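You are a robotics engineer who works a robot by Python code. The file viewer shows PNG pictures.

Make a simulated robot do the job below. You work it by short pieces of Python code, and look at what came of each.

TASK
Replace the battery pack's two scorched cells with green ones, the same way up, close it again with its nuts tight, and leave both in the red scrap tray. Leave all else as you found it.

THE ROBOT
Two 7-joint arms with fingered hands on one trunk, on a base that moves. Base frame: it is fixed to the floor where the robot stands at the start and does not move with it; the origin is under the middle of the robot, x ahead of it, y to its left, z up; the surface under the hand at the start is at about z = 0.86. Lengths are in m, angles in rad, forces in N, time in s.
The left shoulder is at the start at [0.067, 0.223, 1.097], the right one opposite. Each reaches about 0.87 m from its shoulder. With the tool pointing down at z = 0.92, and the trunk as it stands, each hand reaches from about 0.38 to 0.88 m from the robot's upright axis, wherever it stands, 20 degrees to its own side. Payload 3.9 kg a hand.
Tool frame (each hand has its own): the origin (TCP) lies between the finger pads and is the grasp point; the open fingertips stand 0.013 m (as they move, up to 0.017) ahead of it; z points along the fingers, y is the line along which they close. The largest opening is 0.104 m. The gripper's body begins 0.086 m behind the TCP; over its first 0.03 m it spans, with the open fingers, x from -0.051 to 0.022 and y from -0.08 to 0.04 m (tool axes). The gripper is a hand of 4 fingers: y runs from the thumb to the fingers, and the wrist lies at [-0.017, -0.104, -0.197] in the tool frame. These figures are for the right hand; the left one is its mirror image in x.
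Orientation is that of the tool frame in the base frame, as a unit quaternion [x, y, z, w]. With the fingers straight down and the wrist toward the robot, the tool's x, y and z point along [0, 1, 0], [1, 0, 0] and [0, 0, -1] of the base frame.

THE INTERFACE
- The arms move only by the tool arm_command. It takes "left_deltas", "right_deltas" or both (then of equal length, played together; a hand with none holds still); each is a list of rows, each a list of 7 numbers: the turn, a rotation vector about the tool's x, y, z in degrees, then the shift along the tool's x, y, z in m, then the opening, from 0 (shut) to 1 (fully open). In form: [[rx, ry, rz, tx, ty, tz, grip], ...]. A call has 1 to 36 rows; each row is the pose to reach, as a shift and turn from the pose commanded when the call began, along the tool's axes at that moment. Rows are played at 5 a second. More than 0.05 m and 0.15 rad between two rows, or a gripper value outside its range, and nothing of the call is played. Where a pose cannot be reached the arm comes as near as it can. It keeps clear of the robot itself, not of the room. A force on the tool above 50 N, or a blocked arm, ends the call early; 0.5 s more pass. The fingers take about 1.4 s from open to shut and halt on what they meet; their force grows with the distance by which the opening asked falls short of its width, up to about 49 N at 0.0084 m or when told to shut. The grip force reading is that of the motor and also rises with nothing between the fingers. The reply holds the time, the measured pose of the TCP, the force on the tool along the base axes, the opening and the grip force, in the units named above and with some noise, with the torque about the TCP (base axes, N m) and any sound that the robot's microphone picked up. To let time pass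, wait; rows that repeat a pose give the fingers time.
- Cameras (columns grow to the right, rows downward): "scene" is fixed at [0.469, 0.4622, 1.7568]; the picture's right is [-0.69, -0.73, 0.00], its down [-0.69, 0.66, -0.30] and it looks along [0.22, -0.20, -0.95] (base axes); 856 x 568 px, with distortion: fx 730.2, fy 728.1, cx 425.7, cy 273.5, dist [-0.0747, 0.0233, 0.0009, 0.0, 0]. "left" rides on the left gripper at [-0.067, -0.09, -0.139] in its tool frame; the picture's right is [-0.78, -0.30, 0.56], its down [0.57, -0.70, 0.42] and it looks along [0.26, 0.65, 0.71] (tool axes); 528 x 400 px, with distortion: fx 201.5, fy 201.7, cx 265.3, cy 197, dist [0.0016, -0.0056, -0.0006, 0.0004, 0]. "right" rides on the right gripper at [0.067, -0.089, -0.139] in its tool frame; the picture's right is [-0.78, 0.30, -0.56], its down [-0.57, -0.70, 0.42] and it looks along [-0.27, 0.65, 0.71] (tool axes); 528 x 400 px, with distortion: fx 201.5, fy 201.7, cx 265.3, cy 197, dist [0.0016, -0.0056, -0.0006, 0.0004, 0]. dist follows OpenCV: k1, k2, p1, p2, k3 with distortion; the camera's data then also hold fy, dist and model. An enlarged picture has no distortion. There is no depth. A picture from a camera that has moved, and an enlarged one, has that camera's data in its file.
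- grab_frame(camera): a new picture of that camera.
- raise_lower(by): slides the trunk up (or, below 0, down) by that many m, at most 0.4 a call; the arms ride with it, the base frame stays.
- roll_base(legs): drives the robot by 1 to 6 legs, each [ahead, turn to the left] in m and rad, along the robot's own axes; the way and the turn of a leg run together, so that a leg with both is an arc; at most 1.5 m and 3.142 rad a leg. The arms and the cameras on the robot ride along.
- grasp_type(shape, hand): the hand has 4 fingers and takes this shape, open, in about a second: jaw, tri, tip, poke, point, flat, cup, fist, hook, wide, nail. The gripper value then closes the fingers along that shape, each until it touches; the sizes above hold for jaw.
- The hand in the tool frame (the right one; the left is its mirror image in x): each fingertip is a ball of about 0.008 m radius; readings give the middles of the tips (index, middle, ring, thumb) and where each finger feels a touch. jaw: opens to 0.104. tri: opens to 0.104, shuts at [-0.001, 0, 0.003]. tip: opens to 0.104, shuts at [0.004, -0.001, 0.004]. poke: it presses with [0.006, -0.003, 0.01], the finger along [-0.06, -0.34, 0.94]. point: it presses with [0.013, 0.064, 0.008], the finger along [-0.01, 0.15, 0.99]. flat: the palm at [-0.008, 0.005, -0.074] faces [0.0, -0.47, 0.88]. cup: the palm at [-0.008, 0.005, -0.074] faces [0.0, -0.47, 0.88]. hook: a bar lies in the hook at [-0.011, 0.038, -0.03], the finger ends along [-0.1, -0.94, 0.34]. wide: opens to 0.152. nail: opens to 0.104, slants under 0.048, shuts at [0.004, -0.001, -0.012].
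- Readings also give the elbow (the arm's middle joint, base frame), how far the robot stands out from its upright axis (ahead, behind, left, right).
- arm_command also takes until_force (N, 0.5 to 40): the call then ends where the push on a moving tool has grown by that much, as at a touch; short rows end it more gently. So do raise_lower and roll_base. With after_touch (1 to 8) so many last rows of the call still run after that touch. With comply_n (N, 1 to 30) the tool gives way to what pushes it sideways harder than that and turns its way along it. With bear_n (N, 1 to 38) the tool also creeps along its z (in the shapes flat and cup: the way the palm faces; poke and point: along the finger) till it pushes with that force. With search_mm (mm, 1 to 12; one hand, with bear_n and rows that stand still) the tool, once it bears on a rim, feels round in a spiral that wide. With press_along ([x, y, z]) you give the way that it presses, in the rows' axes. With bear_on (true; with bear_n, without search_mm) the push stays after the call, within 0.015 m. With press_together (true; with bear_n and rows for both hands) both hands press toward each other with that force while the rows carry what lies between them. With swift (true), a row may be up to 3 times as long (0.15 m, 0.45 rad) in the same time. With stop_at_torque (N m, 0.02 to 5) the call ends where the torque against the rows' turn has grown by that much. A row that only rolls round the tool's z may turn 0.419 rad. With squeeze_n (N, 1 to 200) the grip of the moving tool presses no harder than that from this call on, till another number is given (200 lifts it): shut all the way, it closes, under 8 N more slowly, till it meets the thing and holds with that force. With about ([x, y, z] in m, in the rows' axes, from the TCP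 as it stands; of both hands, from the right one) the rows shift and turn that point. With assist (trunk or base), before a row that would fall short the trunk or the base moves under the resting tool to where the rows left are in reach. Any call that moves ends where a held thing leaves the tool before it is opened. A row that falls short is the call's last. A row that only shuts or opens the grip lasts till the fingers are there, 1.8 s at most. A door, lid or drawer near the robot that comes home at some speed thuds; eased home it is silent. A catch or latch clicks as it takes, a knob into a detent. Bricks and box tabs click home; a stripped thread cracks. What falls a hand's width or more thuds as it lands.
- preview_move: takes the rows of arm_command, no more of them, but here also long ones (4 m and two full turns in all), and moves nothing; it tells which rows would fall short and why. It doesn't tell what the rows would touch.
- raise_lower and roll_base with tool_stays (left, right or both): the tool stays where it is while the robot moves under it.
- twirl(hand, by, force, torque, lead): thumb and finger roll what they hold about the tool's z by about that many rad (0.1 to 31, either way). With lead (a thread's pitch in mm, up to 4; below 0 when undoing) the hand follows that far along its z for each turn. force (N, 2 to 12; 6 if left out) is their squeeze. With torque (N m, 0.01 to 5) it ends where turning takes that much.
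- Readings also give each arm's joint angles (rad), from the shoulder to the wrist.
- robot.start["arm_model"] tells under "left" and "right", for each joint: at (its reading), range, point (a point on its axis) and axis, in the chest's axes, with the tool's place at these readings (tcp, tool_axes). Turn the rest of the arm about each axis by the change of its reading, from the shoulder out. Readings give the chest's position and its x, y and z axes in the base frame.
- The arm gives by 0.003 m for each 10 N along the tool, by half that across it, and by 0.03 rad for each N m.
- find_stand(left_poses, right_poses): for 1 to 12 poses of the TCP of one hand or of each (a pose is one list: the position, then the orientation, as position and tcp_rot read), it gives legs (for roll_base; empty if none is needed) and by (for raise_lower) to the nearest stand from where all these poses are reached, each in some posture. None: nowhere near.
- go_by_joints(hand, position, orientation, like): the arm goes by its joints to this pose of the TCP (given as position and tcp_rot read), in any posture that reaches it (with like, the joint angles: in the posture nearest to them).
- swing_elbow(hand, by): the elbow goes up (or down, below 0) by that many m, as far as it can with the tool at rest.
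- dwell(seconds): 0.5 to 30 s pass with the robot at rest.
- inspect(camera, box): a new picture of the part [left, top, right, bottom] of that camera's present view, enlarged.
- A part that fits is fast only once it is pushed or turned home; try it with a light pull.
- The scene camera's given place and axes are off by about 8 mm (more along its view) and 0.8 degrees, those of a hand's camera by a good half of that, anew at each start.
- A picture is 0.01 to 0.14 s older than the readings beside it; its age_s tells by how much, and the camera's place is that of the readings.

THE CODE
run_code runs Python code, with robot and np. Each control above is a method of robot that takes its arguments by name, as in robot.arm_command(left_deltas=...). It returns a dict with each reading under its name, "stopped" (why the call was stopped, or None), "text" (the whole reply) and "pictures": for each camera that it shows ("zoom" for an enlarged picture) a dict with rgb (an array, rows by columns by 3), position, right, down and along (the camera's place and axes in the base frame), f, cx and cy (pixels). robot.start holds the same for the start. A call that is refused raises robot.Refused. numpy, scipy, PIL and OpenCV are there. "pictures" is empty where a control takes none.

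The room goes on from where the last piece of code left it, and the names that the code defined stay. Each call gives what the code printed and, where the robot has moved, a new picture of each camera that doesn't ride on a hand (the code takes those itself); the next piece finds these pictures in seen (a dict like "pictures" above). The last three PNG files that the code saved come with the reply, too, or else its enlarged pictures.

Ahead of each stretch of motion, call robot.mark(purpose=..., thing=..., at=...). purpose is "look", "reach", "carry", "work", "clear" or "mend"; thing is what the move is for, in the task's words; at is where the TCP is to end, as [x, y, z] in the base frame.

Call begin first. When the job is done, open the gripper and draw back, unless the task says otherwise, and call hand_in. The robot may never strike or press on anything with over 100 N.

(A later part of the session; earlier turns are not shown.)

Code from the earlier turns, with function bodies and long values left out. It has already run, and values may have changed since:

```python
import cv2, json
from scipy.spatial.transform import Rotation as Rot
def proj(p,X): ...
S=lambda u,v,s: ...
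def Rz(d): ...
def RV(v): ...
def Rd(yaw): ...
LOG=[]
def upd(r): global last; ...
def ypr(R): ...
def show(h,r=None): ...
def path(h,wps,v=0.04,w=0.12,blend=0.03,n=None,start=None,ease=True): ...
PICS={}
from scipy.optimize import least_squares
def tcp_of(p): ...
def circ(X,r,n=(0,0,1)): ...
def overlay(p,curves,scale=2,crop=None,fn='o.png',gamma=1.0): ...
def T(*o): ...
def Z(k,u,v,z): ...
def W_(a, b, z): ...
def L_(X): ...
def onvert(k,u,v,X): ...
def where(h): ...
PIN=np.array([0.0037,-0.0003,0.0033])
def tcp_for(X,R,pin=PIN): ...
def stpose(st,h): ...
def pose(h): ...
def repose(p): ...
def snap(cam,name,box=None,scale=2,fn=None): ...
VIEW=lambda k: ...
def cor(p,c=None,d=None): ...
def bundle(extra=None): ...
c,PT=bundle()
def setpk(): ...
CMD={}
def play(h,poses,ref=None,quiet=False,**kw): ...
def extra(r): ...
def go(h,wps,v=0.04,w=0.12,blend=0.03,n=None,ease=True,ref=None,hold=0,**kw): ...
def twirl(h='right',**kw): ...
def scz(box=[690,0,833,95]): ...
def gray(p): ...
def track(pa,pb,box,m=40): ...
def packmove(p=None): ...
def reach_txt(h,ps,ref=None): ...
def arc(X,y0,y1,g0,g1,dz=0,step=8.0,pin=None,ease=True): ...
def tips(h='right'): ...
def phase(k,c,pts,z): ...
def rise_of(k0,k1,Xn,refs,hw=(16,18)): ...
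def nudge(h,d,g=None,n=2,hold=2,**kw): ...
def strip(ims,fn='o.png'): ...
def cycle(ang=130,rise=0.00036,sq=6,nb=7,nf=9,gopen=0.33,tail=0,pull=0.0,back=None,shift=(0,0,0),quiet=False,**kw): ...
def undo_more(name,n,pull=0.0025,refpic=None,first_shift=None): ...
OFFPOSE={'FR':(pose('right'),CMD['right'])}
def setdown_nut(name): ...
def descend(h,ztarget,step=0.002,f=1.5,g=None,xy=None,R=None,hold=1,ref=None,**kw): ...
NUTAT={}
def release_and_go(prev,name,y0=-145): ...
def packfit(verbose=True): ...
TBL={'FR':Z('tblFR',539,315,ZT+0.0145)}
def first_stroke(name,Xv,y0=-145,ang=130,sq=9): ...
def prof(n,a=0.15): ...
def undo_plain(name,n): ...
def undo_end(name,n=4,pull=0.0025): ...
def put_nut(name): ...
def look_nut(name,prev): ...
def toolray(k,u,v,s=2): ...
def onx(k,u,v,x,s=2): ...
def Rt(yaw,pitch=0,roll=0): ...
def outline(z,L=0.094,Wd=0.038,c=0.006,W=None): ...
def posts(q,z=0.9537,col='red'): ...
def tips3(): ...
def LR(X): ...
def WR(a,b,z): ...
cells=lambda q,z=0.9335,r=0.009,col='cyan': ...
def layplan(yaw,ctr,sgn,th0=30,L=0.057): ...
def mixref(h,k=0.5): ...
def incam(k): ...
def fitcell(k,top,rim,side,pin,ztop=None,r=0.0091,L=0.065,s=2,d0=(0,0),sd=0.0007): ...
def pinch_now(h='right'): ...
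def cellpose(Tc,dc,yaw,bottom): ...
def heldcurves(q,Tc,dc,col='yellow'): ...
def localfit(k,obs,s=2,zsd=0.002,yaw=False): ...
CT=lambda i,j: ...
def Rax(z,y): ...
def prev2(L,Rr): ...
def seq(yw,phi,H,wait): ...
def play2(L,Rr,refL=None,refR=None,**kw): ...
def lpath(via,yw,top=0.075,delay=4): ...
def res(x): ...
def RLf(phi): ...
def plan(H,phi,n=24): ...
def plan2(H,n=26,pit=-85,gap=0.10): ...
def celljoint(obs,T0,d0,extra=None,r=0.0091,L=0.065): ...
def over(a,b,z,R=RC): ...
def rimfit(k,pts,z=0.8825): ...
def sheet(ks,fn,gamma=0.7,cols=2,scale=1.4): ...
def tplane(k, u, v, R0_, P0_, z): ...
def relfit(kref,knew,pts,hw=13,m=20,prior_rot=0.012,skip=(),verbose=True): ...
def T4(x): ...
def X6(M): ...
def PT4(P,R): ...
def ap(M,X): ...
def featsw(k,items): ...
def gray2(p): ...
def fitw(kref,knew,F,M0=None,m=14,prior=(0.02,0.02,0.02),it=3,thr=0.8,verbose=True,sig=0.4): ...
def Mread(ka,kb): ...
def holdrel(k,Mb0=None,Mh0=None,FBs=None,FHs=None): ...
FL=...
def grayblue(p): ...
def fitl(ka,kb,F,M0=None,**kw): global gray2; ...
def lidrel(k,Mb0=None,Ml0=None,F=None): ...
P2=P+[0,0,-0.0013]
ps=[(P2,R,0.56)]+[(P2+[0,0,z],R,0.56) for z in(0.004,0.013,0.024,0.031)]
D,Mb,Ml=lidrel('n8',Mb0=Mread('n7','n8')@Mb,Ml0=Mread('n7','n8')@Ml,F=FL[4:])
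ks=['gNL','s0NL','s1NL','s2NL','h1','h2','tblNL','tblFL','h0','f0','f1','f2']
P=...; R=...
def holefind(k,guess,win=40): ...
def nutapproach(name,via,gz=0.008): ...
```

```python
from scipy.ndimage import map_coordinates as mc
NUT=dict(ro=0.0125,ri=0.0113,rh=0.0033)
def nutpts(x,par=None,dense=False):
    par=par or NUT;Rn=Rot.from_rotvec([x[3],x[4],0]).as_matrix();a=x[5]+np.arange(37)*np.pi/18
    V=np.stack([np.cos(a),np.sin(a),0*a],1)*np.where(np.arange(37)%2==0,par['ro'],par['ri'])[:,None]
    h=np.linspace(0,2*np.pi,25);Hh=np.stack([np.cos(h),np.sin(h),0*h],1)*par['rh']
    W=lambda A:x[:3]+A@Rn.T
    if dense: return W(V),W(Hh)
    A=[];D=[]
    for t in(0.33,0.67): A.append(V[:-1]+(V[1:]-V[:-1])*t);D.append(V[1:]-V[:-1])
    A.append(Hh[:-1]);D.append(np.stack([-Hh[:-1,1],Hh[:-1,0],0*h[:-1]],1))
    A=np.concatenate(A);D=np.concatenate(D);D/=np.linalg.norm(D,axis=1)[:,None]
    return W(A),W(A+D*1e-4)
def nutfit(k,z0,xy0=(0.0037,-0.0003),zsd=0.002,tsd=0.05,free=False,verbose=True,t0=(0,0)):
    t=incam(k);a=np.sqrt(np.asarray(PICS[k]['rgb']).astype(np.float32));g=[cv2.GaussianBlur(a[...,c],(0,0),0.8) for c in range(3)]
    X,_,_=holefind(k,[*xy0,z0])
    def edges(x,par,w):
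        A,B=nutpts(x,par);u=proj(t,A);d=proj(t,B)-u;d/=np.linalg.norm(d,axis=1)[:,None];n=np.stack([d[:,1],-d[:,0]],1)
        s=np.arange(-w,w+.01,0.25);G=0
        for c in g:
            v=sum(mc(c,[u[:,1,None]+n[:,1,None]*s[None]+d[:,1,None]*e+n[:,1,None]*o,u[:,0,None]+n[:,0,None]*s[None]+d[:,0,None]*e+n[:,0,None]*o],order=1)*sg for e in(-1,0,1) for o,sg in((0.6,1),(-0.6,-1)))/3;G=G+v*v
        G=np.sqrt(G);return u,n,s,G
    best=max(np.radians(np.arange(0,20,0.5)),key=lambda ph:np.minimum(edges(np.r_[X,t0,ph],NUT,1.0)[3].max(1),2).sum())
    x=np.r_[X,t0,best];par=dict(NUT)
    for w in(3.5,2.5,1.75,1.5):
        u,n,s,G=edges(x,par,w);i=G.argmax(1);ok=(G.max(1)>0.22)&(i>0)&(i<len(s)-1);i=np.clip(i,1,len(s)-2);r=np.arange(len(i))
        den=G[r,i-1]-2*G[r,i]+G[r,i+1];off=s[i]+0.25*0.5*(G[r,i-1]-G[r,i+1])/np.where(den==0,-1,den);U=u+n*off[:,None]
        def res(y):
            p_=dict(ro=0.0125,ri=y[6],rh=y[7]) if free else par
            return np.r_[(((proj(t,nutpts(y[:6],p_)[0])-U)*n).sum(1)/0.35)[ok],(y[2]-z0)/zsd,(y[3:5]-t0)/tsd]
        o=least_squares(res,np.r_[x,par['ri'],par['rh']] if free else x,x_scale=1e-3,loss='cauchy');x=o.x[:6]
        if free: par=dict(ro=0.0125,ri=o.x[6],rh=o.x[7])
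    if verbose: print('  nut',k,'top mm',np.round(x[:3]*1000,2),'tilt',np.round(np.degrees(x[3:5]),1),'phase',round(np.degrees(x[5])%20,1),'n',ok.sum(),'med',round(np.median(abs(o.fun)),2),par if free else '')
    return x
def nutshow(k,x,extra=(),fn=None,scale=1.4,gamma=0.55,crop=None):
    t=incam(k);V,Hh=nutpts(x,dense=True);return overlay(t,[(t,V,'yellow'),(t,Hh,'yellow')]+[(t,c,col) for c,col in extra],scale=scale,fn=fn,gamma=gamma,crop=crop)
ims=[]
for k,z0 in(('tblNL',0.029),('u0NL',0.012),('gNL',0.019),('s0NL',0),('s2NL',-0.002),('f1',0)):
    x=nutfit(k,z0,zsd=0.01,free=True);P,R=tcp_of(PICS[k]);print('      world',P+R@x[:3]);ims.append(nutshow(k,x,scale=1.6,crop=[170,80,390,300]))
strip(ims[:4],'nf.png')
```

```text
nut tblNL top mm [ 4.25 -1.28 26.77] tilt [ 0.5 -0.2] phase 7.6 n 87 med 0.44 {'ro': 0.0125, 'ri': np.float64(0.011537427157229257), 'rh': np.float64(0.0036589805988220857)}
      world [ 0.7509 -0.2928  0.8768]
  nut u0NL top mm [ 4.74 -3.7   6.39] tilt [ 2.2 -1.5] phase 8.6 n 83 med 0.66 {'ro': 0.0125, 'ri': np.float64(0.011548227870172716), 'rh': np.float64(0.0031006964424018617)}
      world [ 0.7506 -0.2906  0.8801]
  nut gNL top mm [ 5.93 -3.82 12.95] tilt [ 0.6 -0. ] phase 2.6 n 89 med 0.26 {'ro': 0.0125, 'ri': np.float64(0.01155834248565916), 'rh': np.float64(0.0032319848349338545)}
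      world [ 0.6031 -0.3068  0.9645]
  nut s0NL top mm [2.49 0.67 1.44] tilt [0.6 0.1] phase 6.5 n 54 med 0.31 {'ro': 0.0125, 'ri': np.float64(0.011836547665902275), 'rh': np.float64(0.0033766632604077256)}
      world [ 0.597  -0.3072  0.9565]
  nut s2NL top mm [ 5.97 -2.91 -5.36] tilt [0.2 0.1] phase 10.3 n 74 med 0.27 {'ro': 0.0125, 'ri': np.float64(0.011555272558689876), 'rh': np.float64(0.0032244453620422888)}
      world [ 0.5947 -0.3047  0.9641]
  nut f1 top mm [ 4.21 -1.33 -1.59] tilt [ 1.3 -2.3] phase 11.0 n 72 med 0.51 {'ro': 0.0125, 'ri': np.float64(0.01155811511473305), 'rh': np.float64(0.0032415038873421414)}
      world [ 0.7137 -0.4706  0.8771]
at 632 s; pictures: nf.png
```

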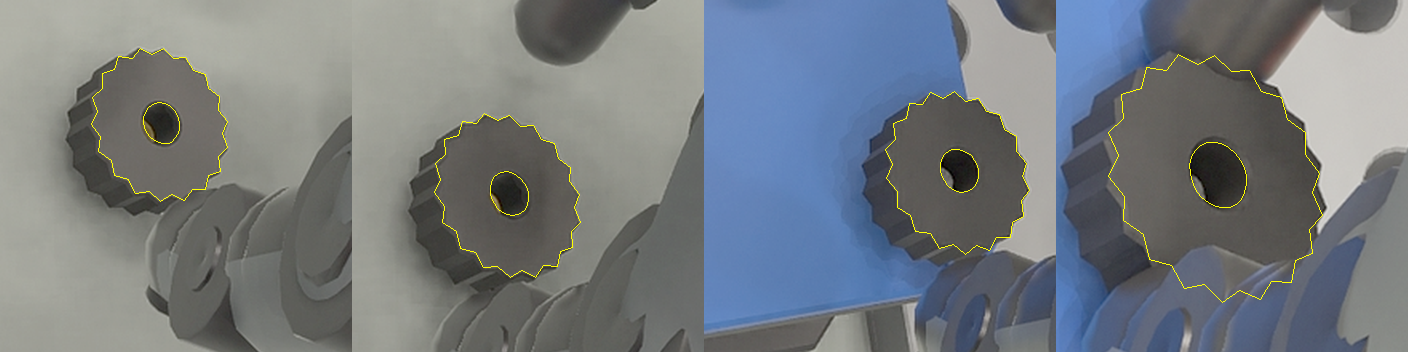

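```python
NUT.update(ro=0.0130,ri=0.0120,rh=0.00336)
ims=[]
for k,z0 in(('tblNL',0.029),('u0NL',0.012),('gNL',0.019),('gFL',0.019),('g0',0.019),('s0NL',0),('s1NL',0),('s0FL',0),('s1FL',0),('s0NR',0),('s1NR',0),('s2NL',-0.001),('f1',0),('h0',0)):
    P,R=tcp_of(PICS[k])
    if k in('gFL','g0'): z0=P[2]-0.9586
    x=nutfit(k,z0,zsd=0.01);tt=np.array(PICS[k]['state']['right_fingertips']);print('      world',P+R@x[:3],'tips mid',np.round((tt[0]+tt[3])*500,2));ims.append(nutshow(k,x,scale=1.6,crop=[170,80,390,300]))
strip([ims[i] for i in(1,5,6,11)],'nf.png')
```

```text
nut tblNL top mm [ 3.22  0.63 30.25] tilt [ 2.6 -1.7] phase 8.4 n 74 med 0.71 
      world [ 0.7517 -0.2948  0.8734] tips mid [ 4.45 -1.35  3.8 ]
  nut u0NL top mm [ 2.24 -0.03 12.52] tilt [ 2.2 -1.5] phase 8.6 n 85 med 0.84 
      world [ 0.7518 -0.2948  0.874 ] tips mid [ 4.85 -1.2   3.8 ]
  nut gNL top mm [ 3.48 -0.2  19.26] tilt [ 0.6 -0. ] phase 2.5 n 89 med 0.24 
      world [ 0.5987 -0.3073  0.9582] tips mid [ 4.65 -1.1   2.95]
  nut gFL top mm [ 2.92 -1.14 20.13] tilt [0.1 0.3] phase 7.4 n 79 med 0.23 
      world [ 0.6431 -0.3177  0.9581] tips mid [ 4.7  -1.2   3.95]
  nut g0 top mm [ 3.86  1.87 19.89] tilt [ 0.3 -0.1] phase 17.4 n 79 med 0.25 
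      world [ 0.5614 -0.4644  0.958 ] tips mid [ 4.7 -0.6  3.5]
  nut s0NL top mm [2.65 0.41 1.06] tilt [0.4 0.4] phase 2.0 n 62 med 0.21 
      world [ 0.5973 -0.3072  0.9569] tips mid [ 4.25 -1.4   3.3 ]
  nut s1NL top mm [2.02 0.39 1.68] tilt [ 0.  -0.1] phase 3.4 n 60 med 0.23 
      world [ 0.5977 -0.3091  0.9574] tips mid [ 4.25 -1.4   3.3 ]
  nut s0FL top mm [3.72 0.93 1.91] tilt [ 0.4 -0.1] phase 5.9 n 65 med 0.29 
      world [ 0.6448 -0.3177  0.9572] tips mid [4.2  0.15 3.25]
  nut s1FL top mm [2.96 0.11 2.28] tilt [0.5 0.1] phase 8.1 n 67 med 0.27 
      world [ 0.6444 -0.3179  0.9591] tips mid [ 4.  -1.2  3.8]
  nut s0NR top mm [3.01 1.45 1.16] tilt [0.2 0. ] phase 17.5 n 70 med 0.32 
      world [ 0.5607 -0.4636  0.9583] tips mid [3.45 0.3  3.3 ]
  nut s1NR top mm [3.03 0.87 1.17] tilt [0.4 0.1] phase 3.4 n 70 med 0.29 
      world [ 0.5638 -0.4638  0.958 ] tips mid [ 3.3  -0.35  3.2 ]
  nut s2NL top mm [3.5  0.77 0.28] tilt [0.2 0.1] phase 10.3 n 74 med 0.21 
      world [ 0.598  -0.3078  0.9584] tips mid [3.75 0.   3.9 ]
  nut f1 top mm [1.7  2.37 4.13] tilt [ 1.3 -2.3] phase 10.9 n 72 med 0.53 
      world [ 0.7149 -0.4749  0.8714] tips mid [ 4.35 -0.6   3.75]
  nut h0 top mm [2.14 1.73 1.63] tilt [ 1.1 -0.8] phase 6.1 n 75 med 0.35 
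      world [ 0.6002 -0.3073  0.9646] tips mid [ 3.7  -0.45  4.15]
at 632 s; pictures: nf.png
```

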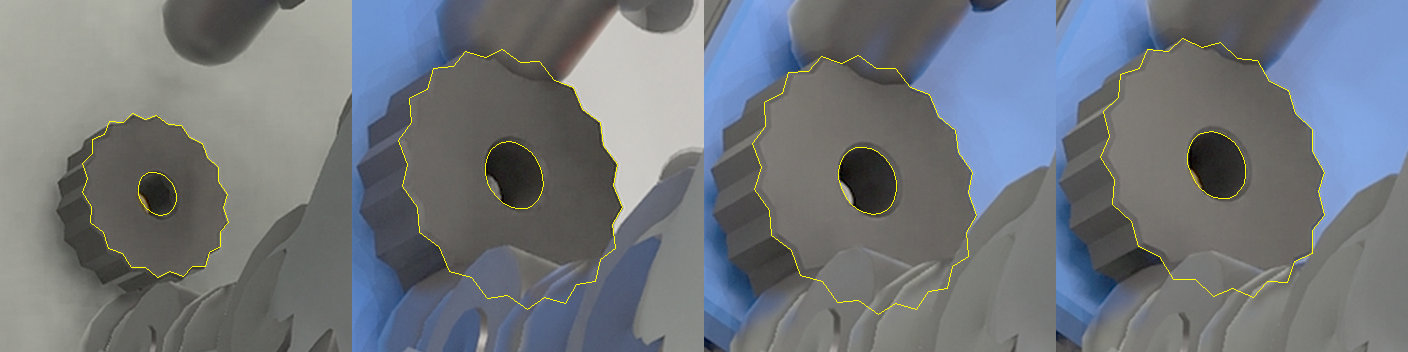

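```python
NG=np.array([0.0034,0.0002,0.0007])
def nutgrab(k,x,sq=6):
    P,R=CMD['right'];P2=P+R@(x[:3]-NG)
    ps=[(P+(P2-P)*np.array([0.8,0.8,0.45]),R,0.35),(P+(P2-P)*np.array([1,1,0.85]),R,0.33),(P2,R,0.30),(P2,R,0.26),(P2,R,0.0),(P2,R,0.0)]
    r=play('right',ps,ref=(P,R),squeeze_n=sq);tips()
x=nutfit('u0NL',0.012,zsd=0.001,tsd=0.003)
nutgrab('u0NL',x)
BX=[218,200,306,266]
snap('right','u1NL',box=BX,scale=None);xn=nutfit('u1NL',0.001,zsd=0.002);nutshow('u1NL',xn,fn='u1.png',scale=2)
```

```text
nut u0NL top mm [ 2.36 -0.2  12.21] tilt [ 2.3 -1.3] phase 8.7 n 84 med 0.85 
t=633.8 right p=[ 0.7509 -0.2959  0.8748] ypr=[-39.69   0.36   0.04] F=[0.4, -0.7, -0.4] T=[-0.01, 0.01, -0.02] w=0.0256 gf=5.8 stop=None
   >> left_mean force: [0.15, 0.17, -0.1] | right_mean force: [0.04, 0.1, 0.08] | right_touch: [[0.0071, 0.0121, 0.0029], -, -, [0.0011, -0.0121, 0.0029]] | right joints allow a turn about the tool's z of: [0.698, -0.698]
   tips [0.0082 0.017  0.0035] [ 0.0007 -0.0181  0.0019] dist 0.0359 mid [ 0.0044 -0.0006  0.0027] touch [[0.0071, 0.0121, 0.0029], None, None, [0.0011, -0.0121, 0.0029]]
  nut u1NL top mm [2.66 0.53 0.33] tilt [ 2.7 -0.2] phase 5.4 n 66 med 0.78
at 634 s; pictures: scene, u1.png
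```

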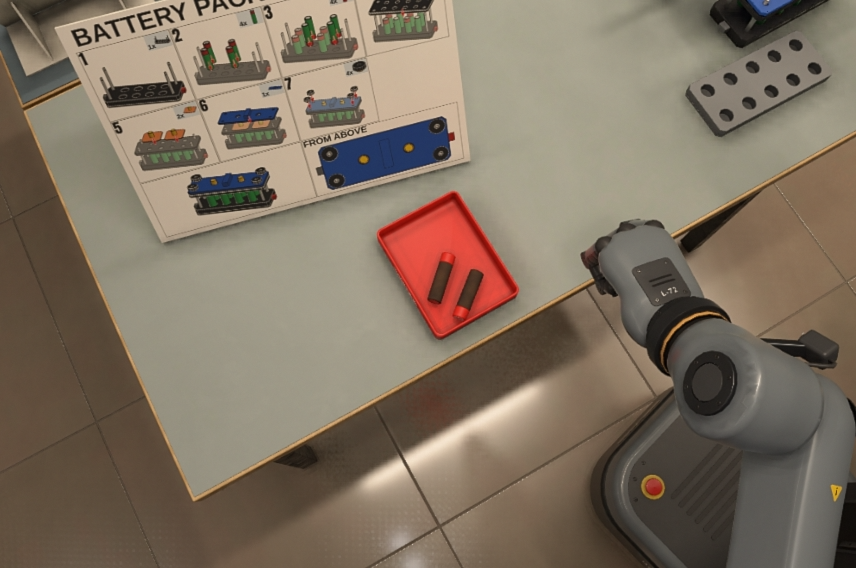

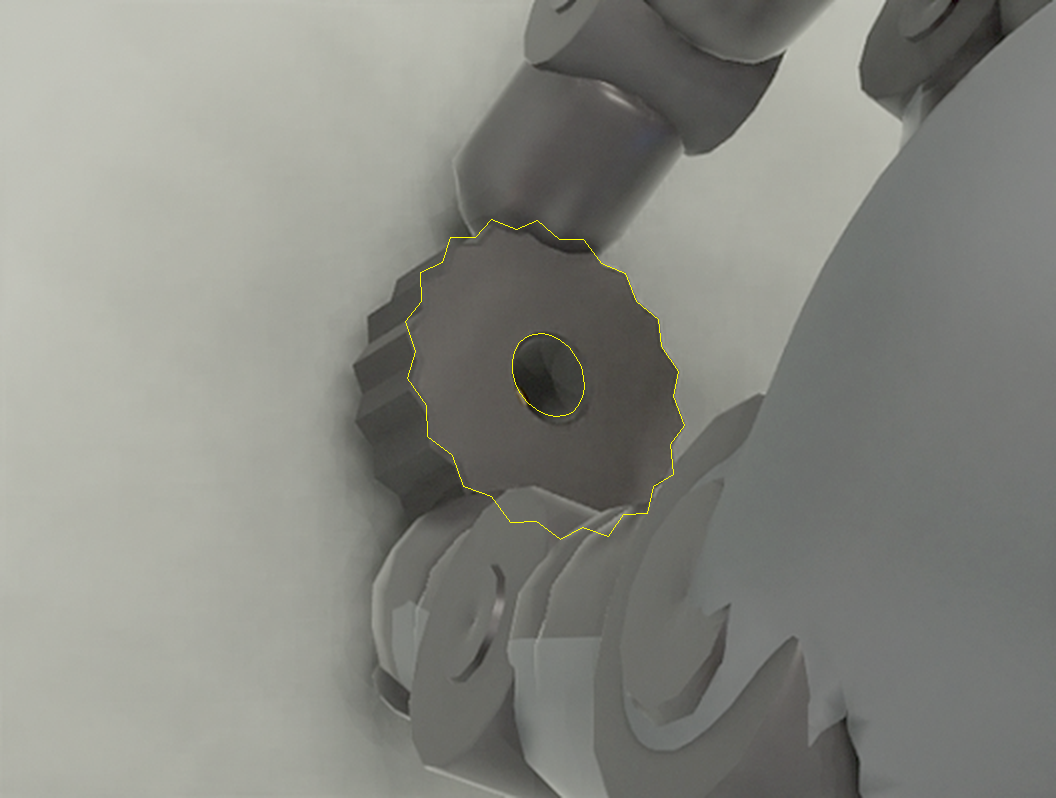

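```python
POST=lambda n:W_(-0.08 if n[1]=='L' else 0.08,-0.024 if n[0]=='N' else 0.024,0.9537)
Y0=dict(NL=-10,FL=-5,NR=-15,FR=-15)
def nutcarry(name,xn,h=0.013):
    P,R=CMD['right'];R2=Rd(Y0[name]);X=POST(name)+[0,0,0.0145+h];Pt=X-R2@xn[:3]
    robot.mark(purpose='carry',thing='nut',at=[float(Pt[0]),float(Pt[1]),0.964])
    ps=path('right',[(P+[0,0,0.03],R,0),(np.r_[P[:2]+(Pt-P)[:2]*0.15,0.995],Rd(-33),0),(Pt+np.r_[(P-Pt)[:2]*0.1,0.011],R2,0),(Pt,R2,0)],v=0.03,w=0.12,blend=0.018,start=(P,R));ps+=[ps[-1]]*2
    t=reach_txt('right',ps);print(len(ps),t)
    if 'every row' in t: play('right',ps,ref=(P,R));tips()
nutcarry('NL',xn)
BW=[175,175,335,296]
snap('right','u2NL',box=BW,scale=None);snap('right','u2zNL',box=BX,scale=None)
xn=nutfit('u2zNL',0.001,zsd=0.002);q=cor('u2NL');P,R=pose('right')
nutshow('u2NL',xn,extra=[(circ(R.T@(POST(n)-P),0.002,R.T@[0,0,1.]),'red') for n in('NL','FL')],fn='u2.png',scale=2);nutshow('u2zNL',xn,fn='u2z.png',scale=2)
```

```text
13 every row is in reach
t=636.5 right p=[ 0.5973 -0.3095  0.9824] ypr=[-9.98  0.1   0.24] F=[-0.1, 1.1, 0.0] T=[-0.01, -0.03, 0.02] w=0.0226 gf=6.1 stop=None
   >> left_mean force: [-0.03, 0.17, 0.22] | right_mean force: [0.22, -0.22, -0.42] | right_touch: [[0.0069, 0.0124, 0.0039], -, -, [0.001, -0.0122, 0.0033]] | right joints allow a turn about the tool's z of: [2.618, -0.349]
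   tips [0.0084 0.0168 0.0041] [ 0.0007 -0.0174  0.0033] dist 0.0351 mid [ 0.0045 -0.0003  0.0037] touch [[0.0069, 0.0124, 0.0039], None, None, [0.001, -0.0122, 0.0033]]
  nut u2zNL top mm [2.34 0.53 1.53] tilt [1.2 0.7] phase 3.7 n 68 med 0.25
at 637 s; pictures: scene, u2.png, u2z.png
```

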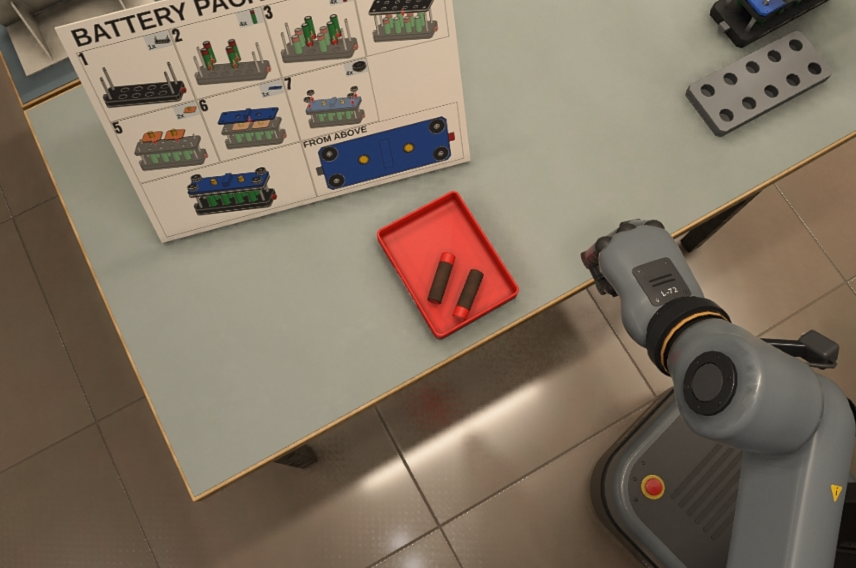

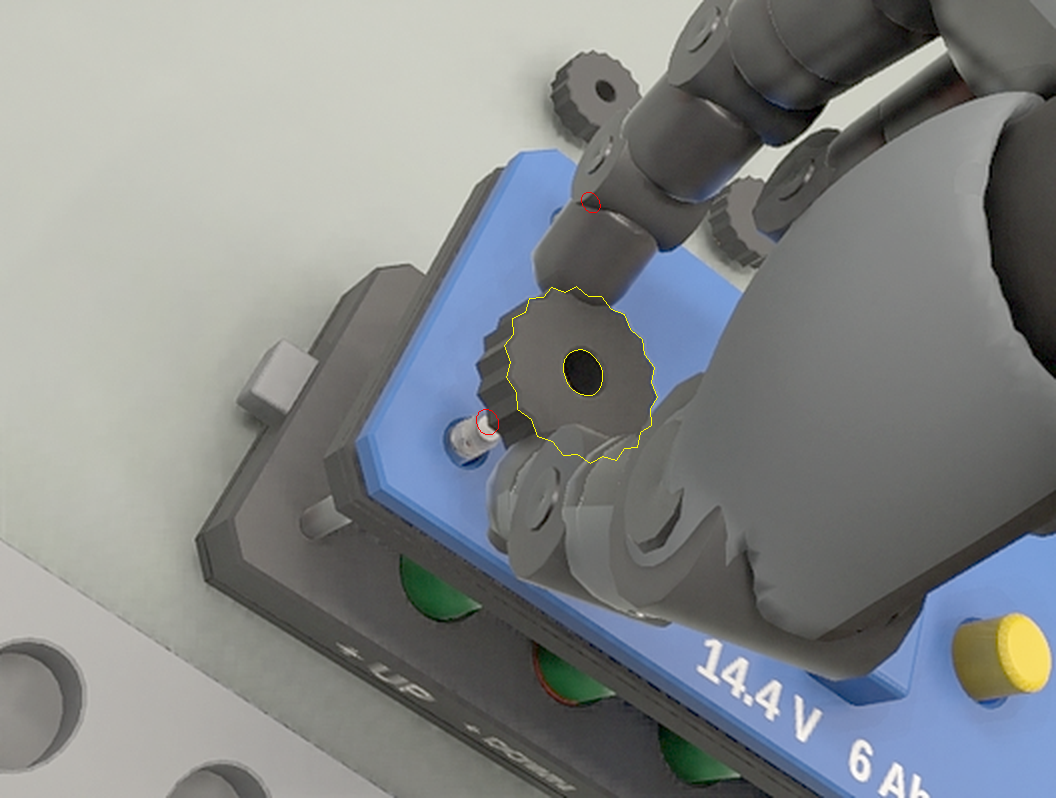

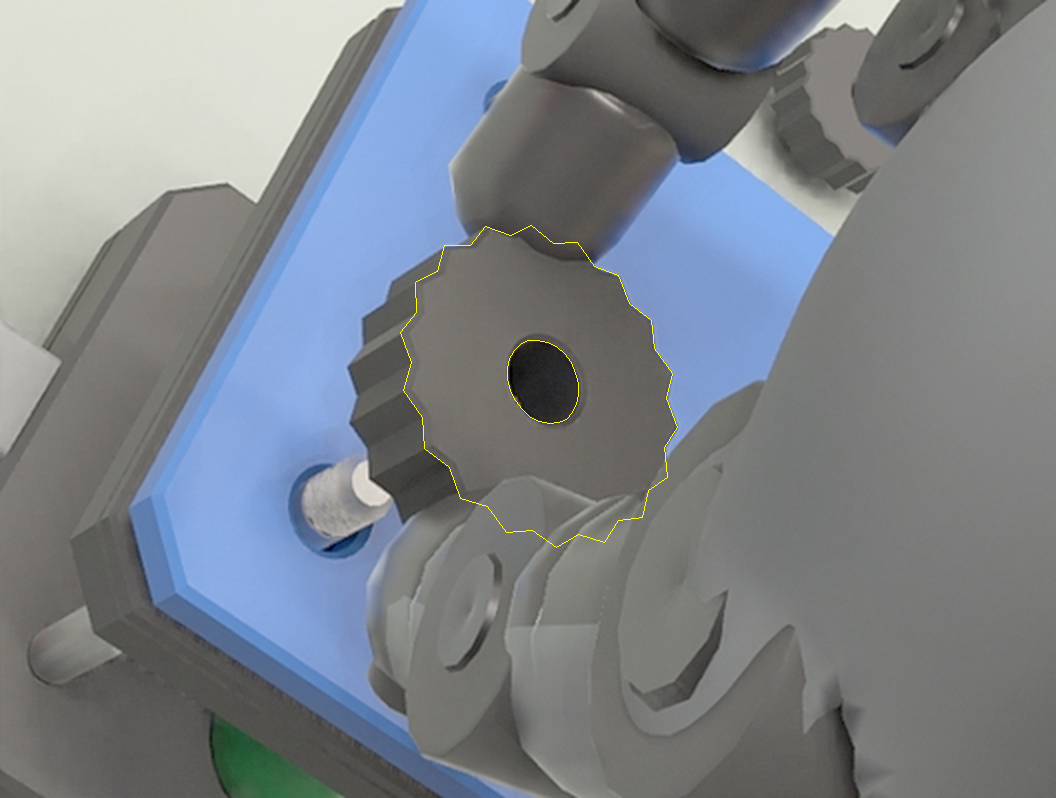

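```python
def localfit2(obs,zsd=0.001):
    c=obs[0][1]
    def res(x): return np.r_[np.ravel([(proj(cor(k),c+Rz(np.degrees(x[3]))@(X-c)+x[:3])[0]-S(u,v,2))/cor(k)['f']/sd for k,X,u,v,sd in obs]),x[2]/zsd,x[3]/0.005]
    r=least_squares(res,np.zeros(4),x_scale=1e-3);print('  offset mm',np.round(r.x[:3]*1000,2),'yaw',round(np.degrees(r.x[3]),2),np.round(r.fun,1));return r.x[:3]
X=POST('NL')
off=localfit2([('u2zNL',X,371,483,0.001),('u2zNL',np.r_[X[:2],0.8825],50,658,0.002),('u2NL',W_(0.034,0,0.9559),1024,653,0.004),('u2zNL',np.r_[X[:2],0.944],331,511,0.003)])
P,R=pose('right');nb_=P+R@(xn[:3]+Rot.from_rotvec([xn[3]*.5,xn[4]*.5,0]).as_matrix()@[0,0,0.0145]);print('nut foot',nb_,'post',X+off,'d',np.round((X+off-nb_)*1000,2))
print(L_(Z('u2NL',372,444,0.944)),L_(Z('u2NL',383,486,0.944)))
```

```text
offset mm [-0.68 -0.72 -0.32] yaw -0.02 [ 0.8 -0.1 -0.6  0.2  0.1 -0.1 -1.6  0.1 -0.3 -0.1]
nut foot [ 0.5981 -0.3071  0.9664] post [ 0.5978 -0.3077  0.9534] d [ -0.31  -0.55 -13.  ]
[-0.0922 -0.0331  0.944 ] [-0.0876 -0.0378  0.944 ]
at 637 s; pictures: none, as the robot has not moved
```

```python
def nutdown(d,f=2.0,depth=0.0062):
    P,R=CMD['right'];H_=-d[2];zs=[H_*0.25,H_*0.55,H_*0.8,H_-0.0003]+[H_+depth*t for t in(0.22,0.45,0.65,0.83,1.0)]
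    ps=[(P+np.r_[d[:2]*min(1,(i+1)/2),-z],R,0) for i,z in enumerate(zs)]
    z0=pose('right')[0][2];r=play('right',ps,ref=(P,R),until_force=f);tips()
    if r['stopped']:
        Pm,Rm=pose('right');CMD['right']=(np.r_[ps[-1][0][:2],P[2]-(z0-Pm[2])],R)
    print('   went down',round((z0-pose('right')[0][2])*1000,1),'of which over the tip',round((z0-pose('right')[0][2]-H_)*1000,1))
nutdown(X+off-nb_)
snap('right','u3NL',box=BX,scale=None);xn=nutfit('u3NL',0.001,zsd=0.002);P,R=pose('right');print(P+R@xn[:3]);nutshow('u3NL',xn,fn='u3.png',scale=2)
```

```text
t=639.1 right p=[ 0.5976 -0.3112  0.9638] ypr=[-9.98  0.26  0.22] F=[0.8, -1.1, 0.6] T=[0.0, -0.03, -0.03] w=0.0223 gf=5.8 stop=stopped in row 9 (right hand): the force on the tool changed by as much as was asked; the commanded pose now lies on the row's line, as far along as the tool got
   >> right_touch: [[0.0067, 0.0113, 0.0043], -, -, [0.001, -0.011, 0.0032]] | right joints allow a turn about the tool's z of: [2.793, -0.349] | stopped in row 9 (right hand): the force on the tool changed by as much as was asked; the commanded pose now lies on the row's line, as far along as the tool got
   tips [0.0084 0.0168 0.0041] [ 0.0007 -0.0174  0.0033] dist 0.0351 mid [ 0.0045 -0.0003  0.0037] touch [[0.0067, 0.0113, 0.0043], None, None, [0.001, -0.011, 0.0032]]
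   went down 18.6 of which over the tip 5.6
  nut u3NL top mm [2.15 0.71 1.42] tilt [ 0.  -0.2] phase 3.7 n 64 med 0.23 
[ 0.5987 -0.3092  0.9624]
at 639 s; pictures: scene, u3.png
```

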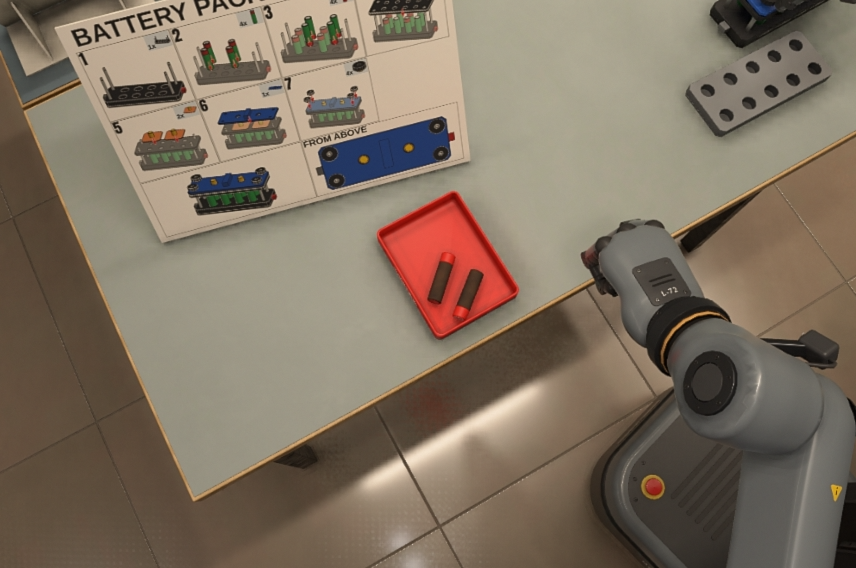

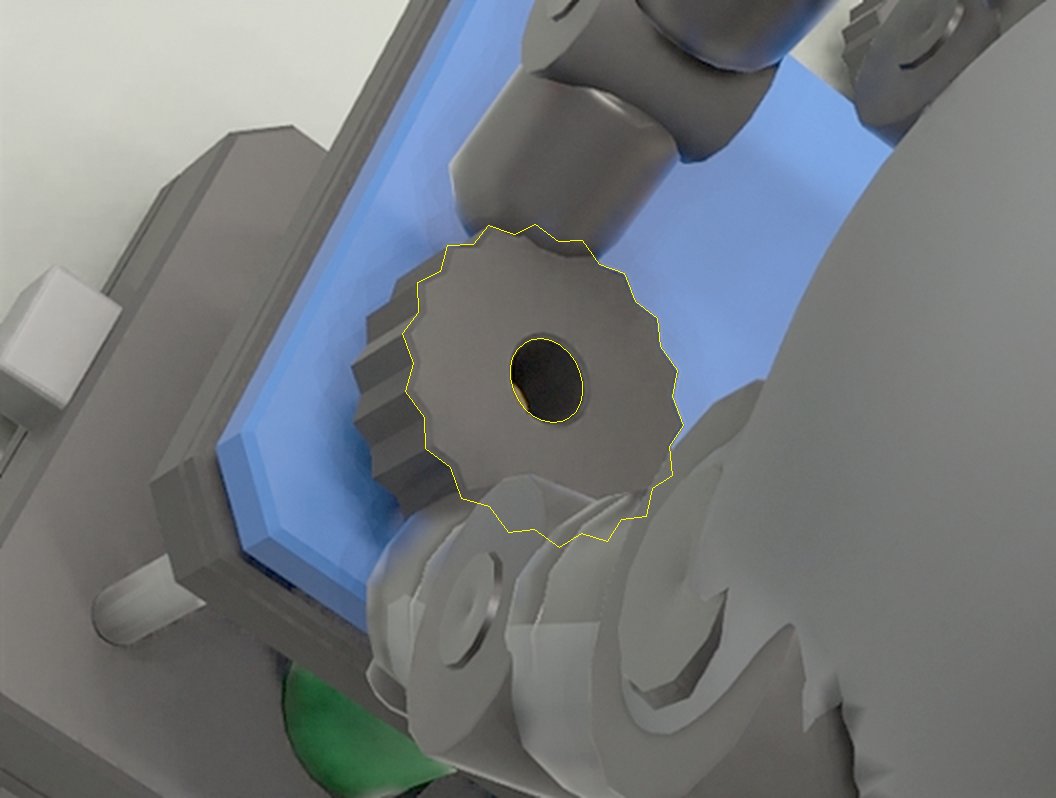

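```python
def firststroke(ab,ang=130,push=0.0004,n=11,sq=6):
    P,R=CMD['right'];ab=np.array([ab[0],ab[1],0.0])
    rows=[[0,0,0,0,0,push,0.0]]+[[0,0,float(ang*t),0,0,push,0.0] for t in prof(n,0.25)];rows+=[rows[-1]]*2
    r=upd(robot.arm_command(right_deltas=rows,about=list(map(float,ab)),squeeze_n=sq,stop_at_torque=0.15))
    R2=R@RV([0,0,ang]);CMD['right']=(P+R@ab+R@np.array([0,0,push])-R2@ab,R2) if not r['stopped'] else pose('right');show('right');extra(r);tips()
robot.mark(purpose='work',thing='nut',at=[float(x) for x in CMD['right'][0]])
firststroke((0.0029,0.0002))
snap('right','u4NL',box=BX,scale=None);xn=nutfit('u4NL',0.001,zsd=0.002);P,R=pose('right');print(P+R@xn[:3]);nutshow('u4NL',xn,fn='u4.png',scale=2)
```

```text
t=642.1 right p=[ 0.5968 -0.3047  0.964 ] ypr=[-140.05   -0.3    -0.11] F=[0.2, -1.4, -0.5] T=[-0.01, 0.0, 0.02] w=0.0238 gf=6.2 stop=None
   >> left_mean force: [0.35, -0.05, 0.08] | right_mean force: [0.61, -0.09, -1.34] | right_touch: [[0.0064, 0.0116, 0.0046], -, -, [0.0027, -0.013, 0.0019]] | right joints allow a turn about the tool's z of: [0.524, -2.618]
   tips [0.0084 0.0168 0.0041] [ 0.0004 -0.0185  0.0023] dist 0.0362 mid [ 0.0044 -0.0009  0.0032] touch [[0.0064, 0.0116, 0.0046], None, None, [0.0027, -0.013, 0.0019]]
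  nut u4NL top mm [2.82 0.84 1.97] tilt [0.4 0.2] phase 2.1 n 69 med 0.23 
[ 0.598  -0.3074  0.962 ]
at 642 s; pictures: scene, u4.png
```

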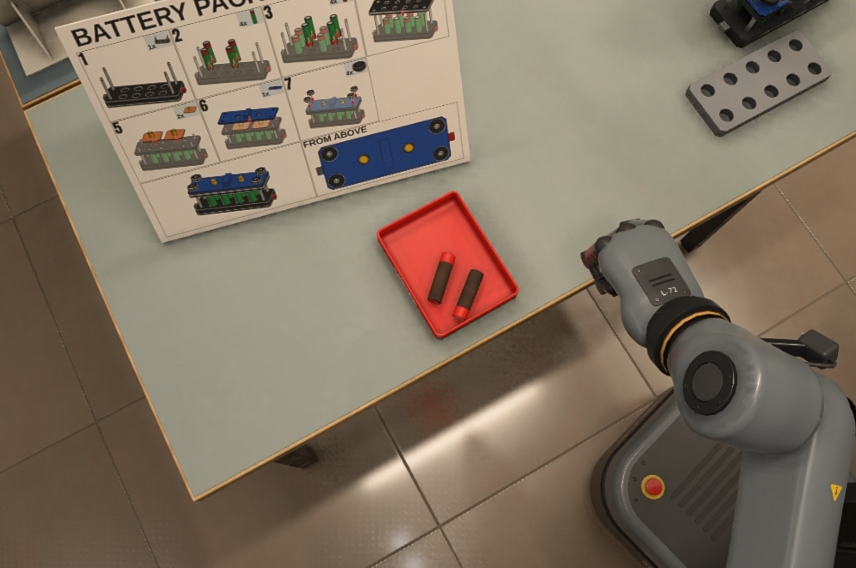

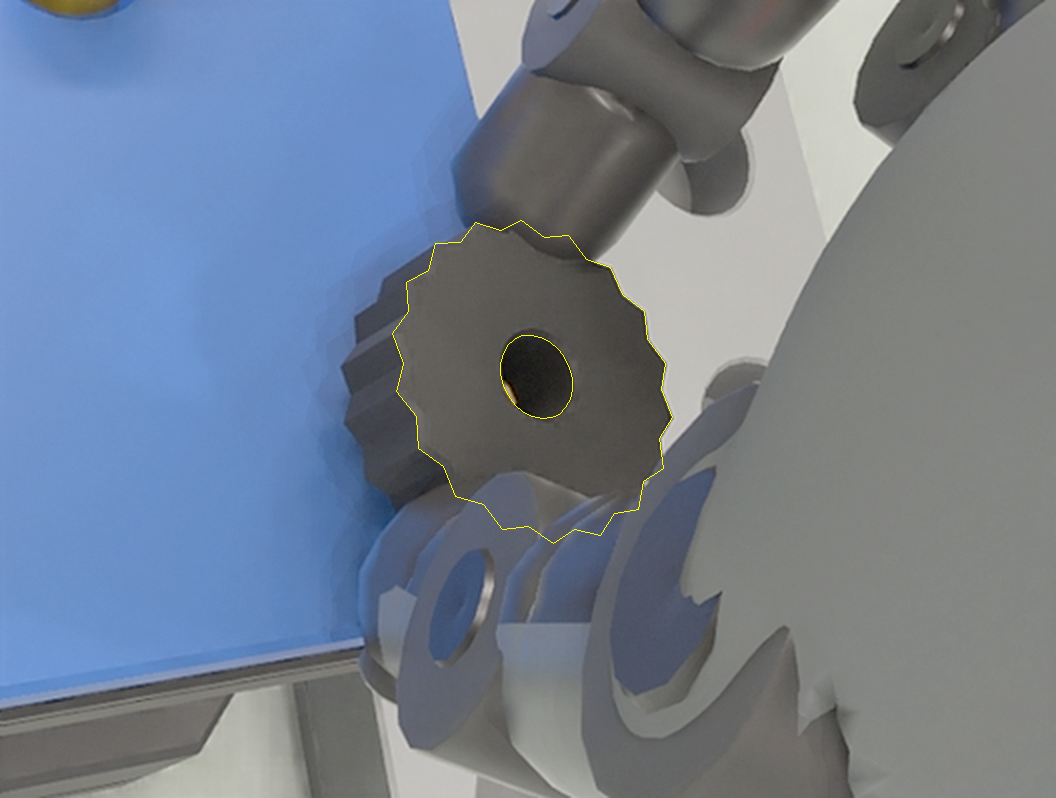

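```python
NLOG={}
ZMIN=0.9590
def screw(name,n,sq=6,zstop=0.9590,ang=130,tail=0,**kw):
    global xn
    for i in range(n):
        P,R=pose('right');e=xn[:3]-np.array([0.0031,0.0005,0.0010]);s=R@e
        s[:2]=np.clip(s[:2]*0.7,-0.001,0.001) if np.linalg.norm(s[:2])>0.0007 else 0
        dz=np.clip(s[2]*0.7,-0.001,0.001) if abs(s[2])>0.0005 else 0
        dz=max(dz-0.00036,ZMIN-P[2]) ;dz=min(dz,0.0005)
        sh=(s[0],s[1],0)
        r=cycle(-ang,rise=dz,sq=sq,nb=7,nf=8,shift=sh,quiet=True,tail=tail,**kw)
        if r['stopped']: CMD['right']=pose('right')
        k=f'w{name}{len(NLOG.setdefault(name,[]))}';snap('right',k,box=BX,scale=None);xn=nutfit(k,0.001,zsd=0.002);P,R=pose('right');Wn=P+R@xn[:3];NLOG[name].append((k,xn,Wn));print('      world',Wn,r.get('sound',''))
        if r['stopped'] or Wn[2]<zstop: break
    nutshow(k,xn,fn='w.png',scale=2)
screw('NL',7)
```

```text
t=647.5 right p=[ 0.596  -0.3051  0.9626] ypr=[-140.41    0.05   -0.15] F=[-1.5, -2.8, 0.7] T=[0.02, 0.05, -0.01] w=0.0183 gf=6.4 stop=None
  nut wNL0 top mm [2.09 0.56 1.05] tilt [0.1 0.3] phase 3.0 n 68 med 0.26 
      world [ 0.5969 -0.3071  0.9615] 
t=653.3 right p=[ 0.5956 -0.3053  0.9621] ypr=[-140.16   -0.1     0.05] F=[3.7, -3.1, 0.3] T=[-0.04, -0.02, 0.01] w=0.0234 gf=5.5 stop=None
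  nut wNL1 top mm [2.09 0.15 0.64] tilt [0.3 0.2] phase 3.1 n 66 med 0.27 
      world [ 0.5968 -0.307   0.9615] 
t=660.0 right p=[ 0.5959 -0.3038  0.9611] ypr=[-140.16   -0.35   -0.21] F=[2.1, -4.4, 0.7] T=[-0.02, -0.01, 0.02] w=0.0202 gf=6.1 stop=None
  nut wNL2 top mm [3.44 1.12 1.02] tilt [0.6 0.2] phase 1.5 n 70 med 0.28 
      world [ 0.5972 -0.3072  0.9601] 
t=666.2 right p=[ 0.5958 -0.3045  0.9611] ypr=[-140.41   -0.15   -0.05] F=[1.9, -4.0, 1.6] T=[0.01, 0.0, 0.01] w=0.0227 gf=5.6 stop=None
  nut wNL3 top mm [3.05 0.8  0.49] tilt [0.3 0.2] phase 6.9 n 72 med 0.36 
      world [ 0.5971 -0.3074  0.9606] 
t=672.5 right p=[ 0.5955 -0.3048  0.9613] ypr=[-140.31   -0.2    -0.16] F=[3.1, -1.8, 0.6] T=[-0.01, -0.04, 0.02] w=0.0231 gf=5.8 stop=None
  nut wNL4 top mm [2.91 0.22 0.59] tilt [0.6 0.6] phase 16.7 n 63 med 0.33 
      world [ 0.5972 -0.3072  0.9607] 
t=678.6 right p=[ 0.5957 -0.3053  0.9609] ypr=[-140.31   -0.41   -0.06] F=[1.5, -4.1, -0.7] T=[-0.02, 0.0, 0.04] w=0.0228 gf=6.0 stop=None
  nut wNL5 top mm [1.23 0.95 0.42] tilt [0.7 0.2] phase 11.5 n 65 med 0.38 
      world [ 0.5958 -0.3069  0.9605] 
t=684.9 right p=[ 0.5938 -0.303   0.9621] ypr=[-140.05   -0.1     0.05] F=[1.6, -4.9, 1.2] T=[-0.06, 0.01, 0.04] w=0.0186 gf=5.9 stop=None
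  nut wNL6 top mm [2.4  1.91 2.63] tilt [ 0.2 -0.1] phase 14.8 n 72 med 0.33 
      world [ 0.5939 -0.3061  0.9595]
at 685 s; pictures: scene, w.png
```

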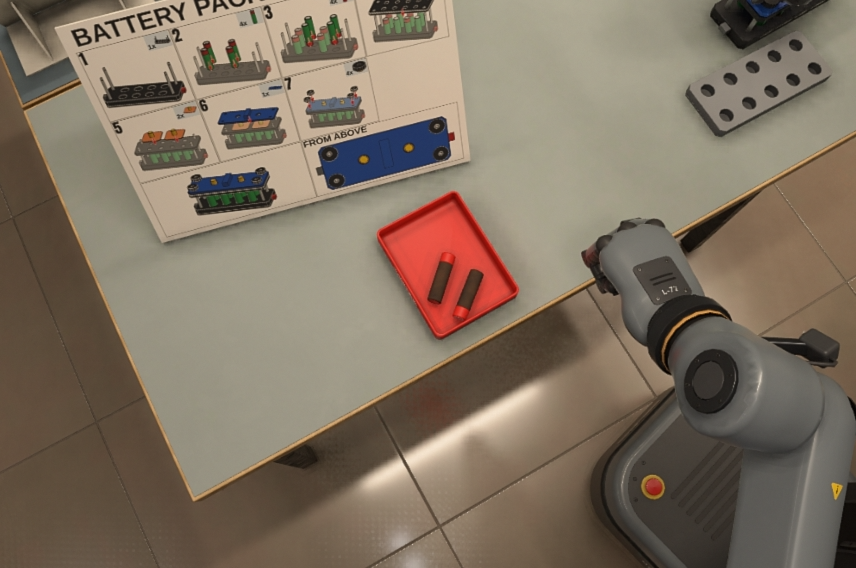

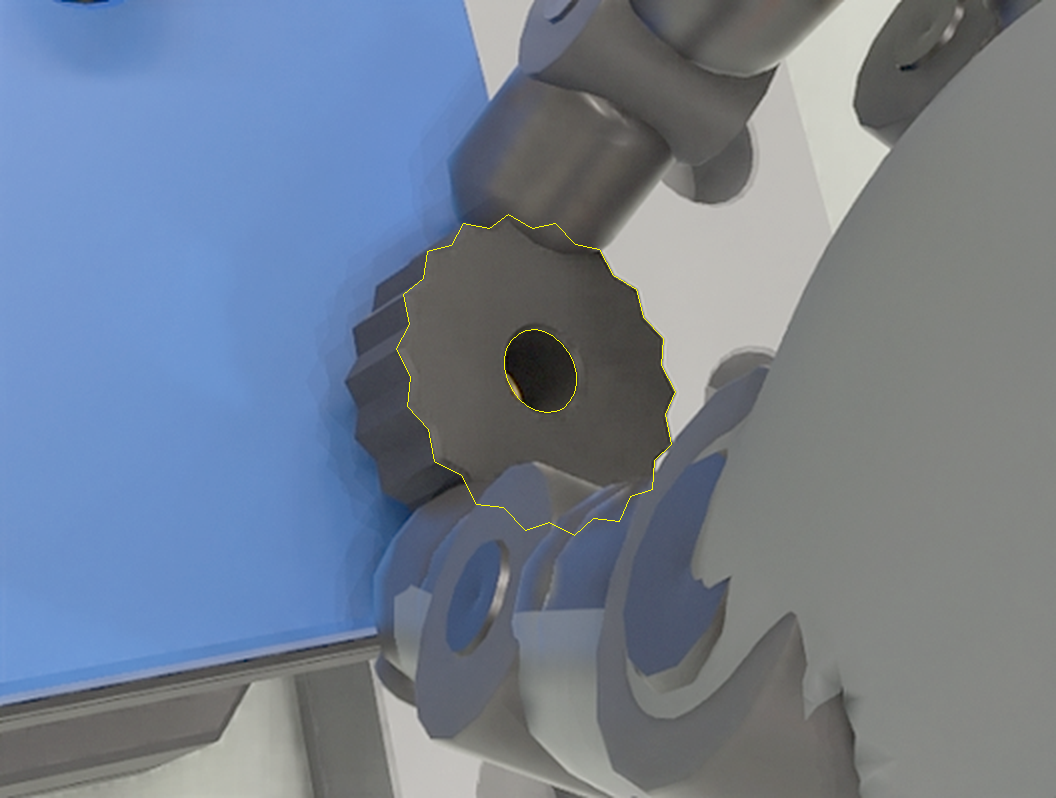

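```python
packfit();X=POST('NL');P,R=CMD['right'];print('post',X,'pivot cmd',P+R@PIN,'measured',pose('right')[0]+pose('right')[1]@PIN);tips()
for r in LOG[-60:]:
    if r.get('time_s',0)>639: 
        t=np.array(r['right_fingertips']);R_=Rot.from_quat(r['right_tcp_rot']).as_matrix();print(r['time_s'],np.round(np.array(r['right_position'])+R_@PIN,4),'Ftool',np.round(R_.T@r['right_ft_force'],1),'tipsmid',np.round((t[0]+t[3])*500,1),np.round(t[0]*1000,1),np.round(t[3]*1000,1))
print('--- while undoing')
for r in LOG:
    if 348<r.get('time_s',0)<440: 
        t=np.array(r['right_fingertips']);R_=Rot.from_quat(r['right_tcp_rot']).as_matrix();print(r['time_s'],np.round(np.array(r['right_position'])+R_@PIN,4),round(ypr(R_)[0]),'F',r['right_ft_force'],r['right_wrist_torque'],'tipsmid',np.round((t[0]+t[3])*500,1))
```

```text
pack shift mm [1.08 0.69] turn 1.47 n 7 err 0.28
post [ 0.5964 -0.3064  0.9537] pivot cmd [ 0.5968 -0.3059  0.9568] measured [ 0.5964 -0.3056  0.9588]
   tips [0.0087 0.0181 0.0046] [ 0.     -0.0166  0.003 ] dist 0.0358 mid [0.0043 0.0008 0.0038] touch [[0.0066, 0.0138, 0.0048], None, None, [0.0024, -0.0113, 0.0028]]
639.1 [ 0.5979 -0.3075  0.9605] Ftool [-0.9  1.  -0.6] tipsmid [ 4.5 -0.3  3.7] [ 8.4 16.8  4.1] [  0.7 -17.4   3.3]
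642.1 [ 0.5994 -0.3074  0.9607] Ftool [1.2 0.7 0.5] tipsmid [ 4.4 -0.8  3.2] [ 8.4 16.8  4.1] [  0.4 -18.5   2.3]
647.5 [ 0.5986 -0.3078  0.9593] Ftool [ 1.2  2.9 -0.7] tipsmid [ 2.9 -1.6  3.9] [ 7.4 16.7  5.2] [ -1.6 -19.8   2.6]
653.3 [ 0.5982 -0.308   0.9588] Ftool [ 4.8 -0.9 -0.3] tipsmid [ 4.4 -1.2  3.3] [ 8.8 16.8  3.5] [ -0.1 -19.1   3.1]
660.0 [ 0.5985 -0.3065  0.9578] Ftool [ 4.7  1.2 -0.7] tipsmid [ 4.9 -0.8  3.4] [ 8.8 16.8  3.5] [  0.9 -18.5   3.2]
666.2 [ 0.5984 -0.3072  0.9578] Ftool [ 4.3  1.1 -1.6] tipsmid [ 4.9 -1.2  3.4] [ 8.8 16.8  3.5] [  0.9 -19.1   3.4]
672.5 [ 0.5981 -0.3075  0.958 ] Ftool [ 3.4 -1.2 -0.6] tipsmid [ 4.1 -0.8  3.4] [ 8.8 16.8  3.5] [ -0.7 -18.4   3.2]
678.6 [ 0.5983 -0.308   0.9576] Ftool [4.1 1.5 0.7] tipsmid [ 3.8 -0.1  2.8] [ 7.6 18.2  4.1] [ -0.1 -18.4   1.6]
684.9 [ 0.5964 -0.3056  0.9588] Ftool [ 4.8  1.9 -1.2] tipsmid [4.4 0.8 3.8] [ 8.7 18.1  4.6] [  0.  -16.6   3. ]
--- while undoing
348.2 [ 0.5989 -0.3073  0.9741] -140 F [0.1, 0.4, 0.5] [-0.01, -0.02, 0.0] tipsmid [ 4.6 -1.1  2.9]
349.5 [ 0.5989 -0.3072  0.9547] -140 F [0.5, -0.3, 0.2] [0.02, -0.03, -0.01] tipsmid [ 4.8 -1.6  3.4]
351.8 [ 0.5985 -0.3075  0.9547] -140 F [0.9, -2.0, 0.9] [-0.03, 0.0, -0.01] tipsmid [ 4.2 -1.4  3.3]
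356.2 [ 0.5974 -0.3073  0.9558] -10 F [-1.1, -0.5, -0.2] [0.0, -0.01, -0.02] tipsmid [ 4.2 -1.4  3.3]
362.3 [ 0.598  -0.3065  0.9572] -10 F [-0.5, -2.5, -0.3] [0.03, 0.0, -0.02] tipsmid [ 4.2 -0.8  3.6]
368.8 [ 0.5977 -0.3065  0.9571] -10 F [-1.1, -2.8, 1.4] [0.04, -0.02, -0.04] tipsmid [ 3.9 -0.8  3.5]
374.9 [ 0.5969 -0.3074  0.9554] -10 F [-0.7, 0.6, -1.0] [0.02, 0.01, -0.04] tipsmid [3.8 0.  3.9]
380.7 [ 0.5965 -0.307   0.956 ] -10 F [1.0, 0.6, -1.0] [0.03, -0.02, 0.0] tipsmid [3.7 0.  3.4]
386.8 [ 0.5968 -0.3071  0.9583] -10 F [1.5, 0.5, 1.9] [0.01, 0.0, -0.03] tipsmid [ 3.6 -0.6  3.6]
393.0 [ 0.5963 -0.3063  0.9565] -10 F [-1.0, 0.8, 0.1] [0.0, 0.0, -0.01] tipsmid [ 4.  -1.1  2. ]
399.3 [ 0.5986 -0.3078  0.9581] -10 F [1.3, 1.2, 1.5] [0.03, 0.02, -0.05] tipsmid [ 3.8 -1.4  3.1]
405.6 [ 0.599  -0.3067  0.9573] -10 F [0.6, -0.3, 0.2] [0.02, 0.0, -0.05] tipsmid [ 4.2 -1.3  2.5]
411.9 [ 0.5971 -0.3068  0.957 ] -10 F [-0.8, -0.9, 0.9] [-0.01, -0.02, -0.05] tipsmid [ 3.8 -0.8  3.6]
418.1 [ 0.5982 -0.3068  0.9591] -10 F [0.1, -1.2, -0.3] [0.03, -0.01, -0.02] tipsmid [ 4.2 -1.2  4. ]
424.2 [ 0.5967 -0.3062  0.958 ] -10 F [-1.1, 0.3, 1.0] [0.01, -0.03, 0.0] tipsmid [ 4.2 -0.8  3.1]
430.6 [ 0.5981 -0.3053  0.96  ] -10 F [1.0, -0.2, 0.5] [-0.02, 0.02, -0.03] tipsmid [ 4.  -1.2  3. ]
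436.8 [ 0.5985 -0.3054  0.9629] -10 F [0.8, 0.5, -0.2] [0.0, 0.02, -0.04] tipsmid [ 3.7 -0.5  4.2]
at 685 s; pictures: 575_zoom.png
```

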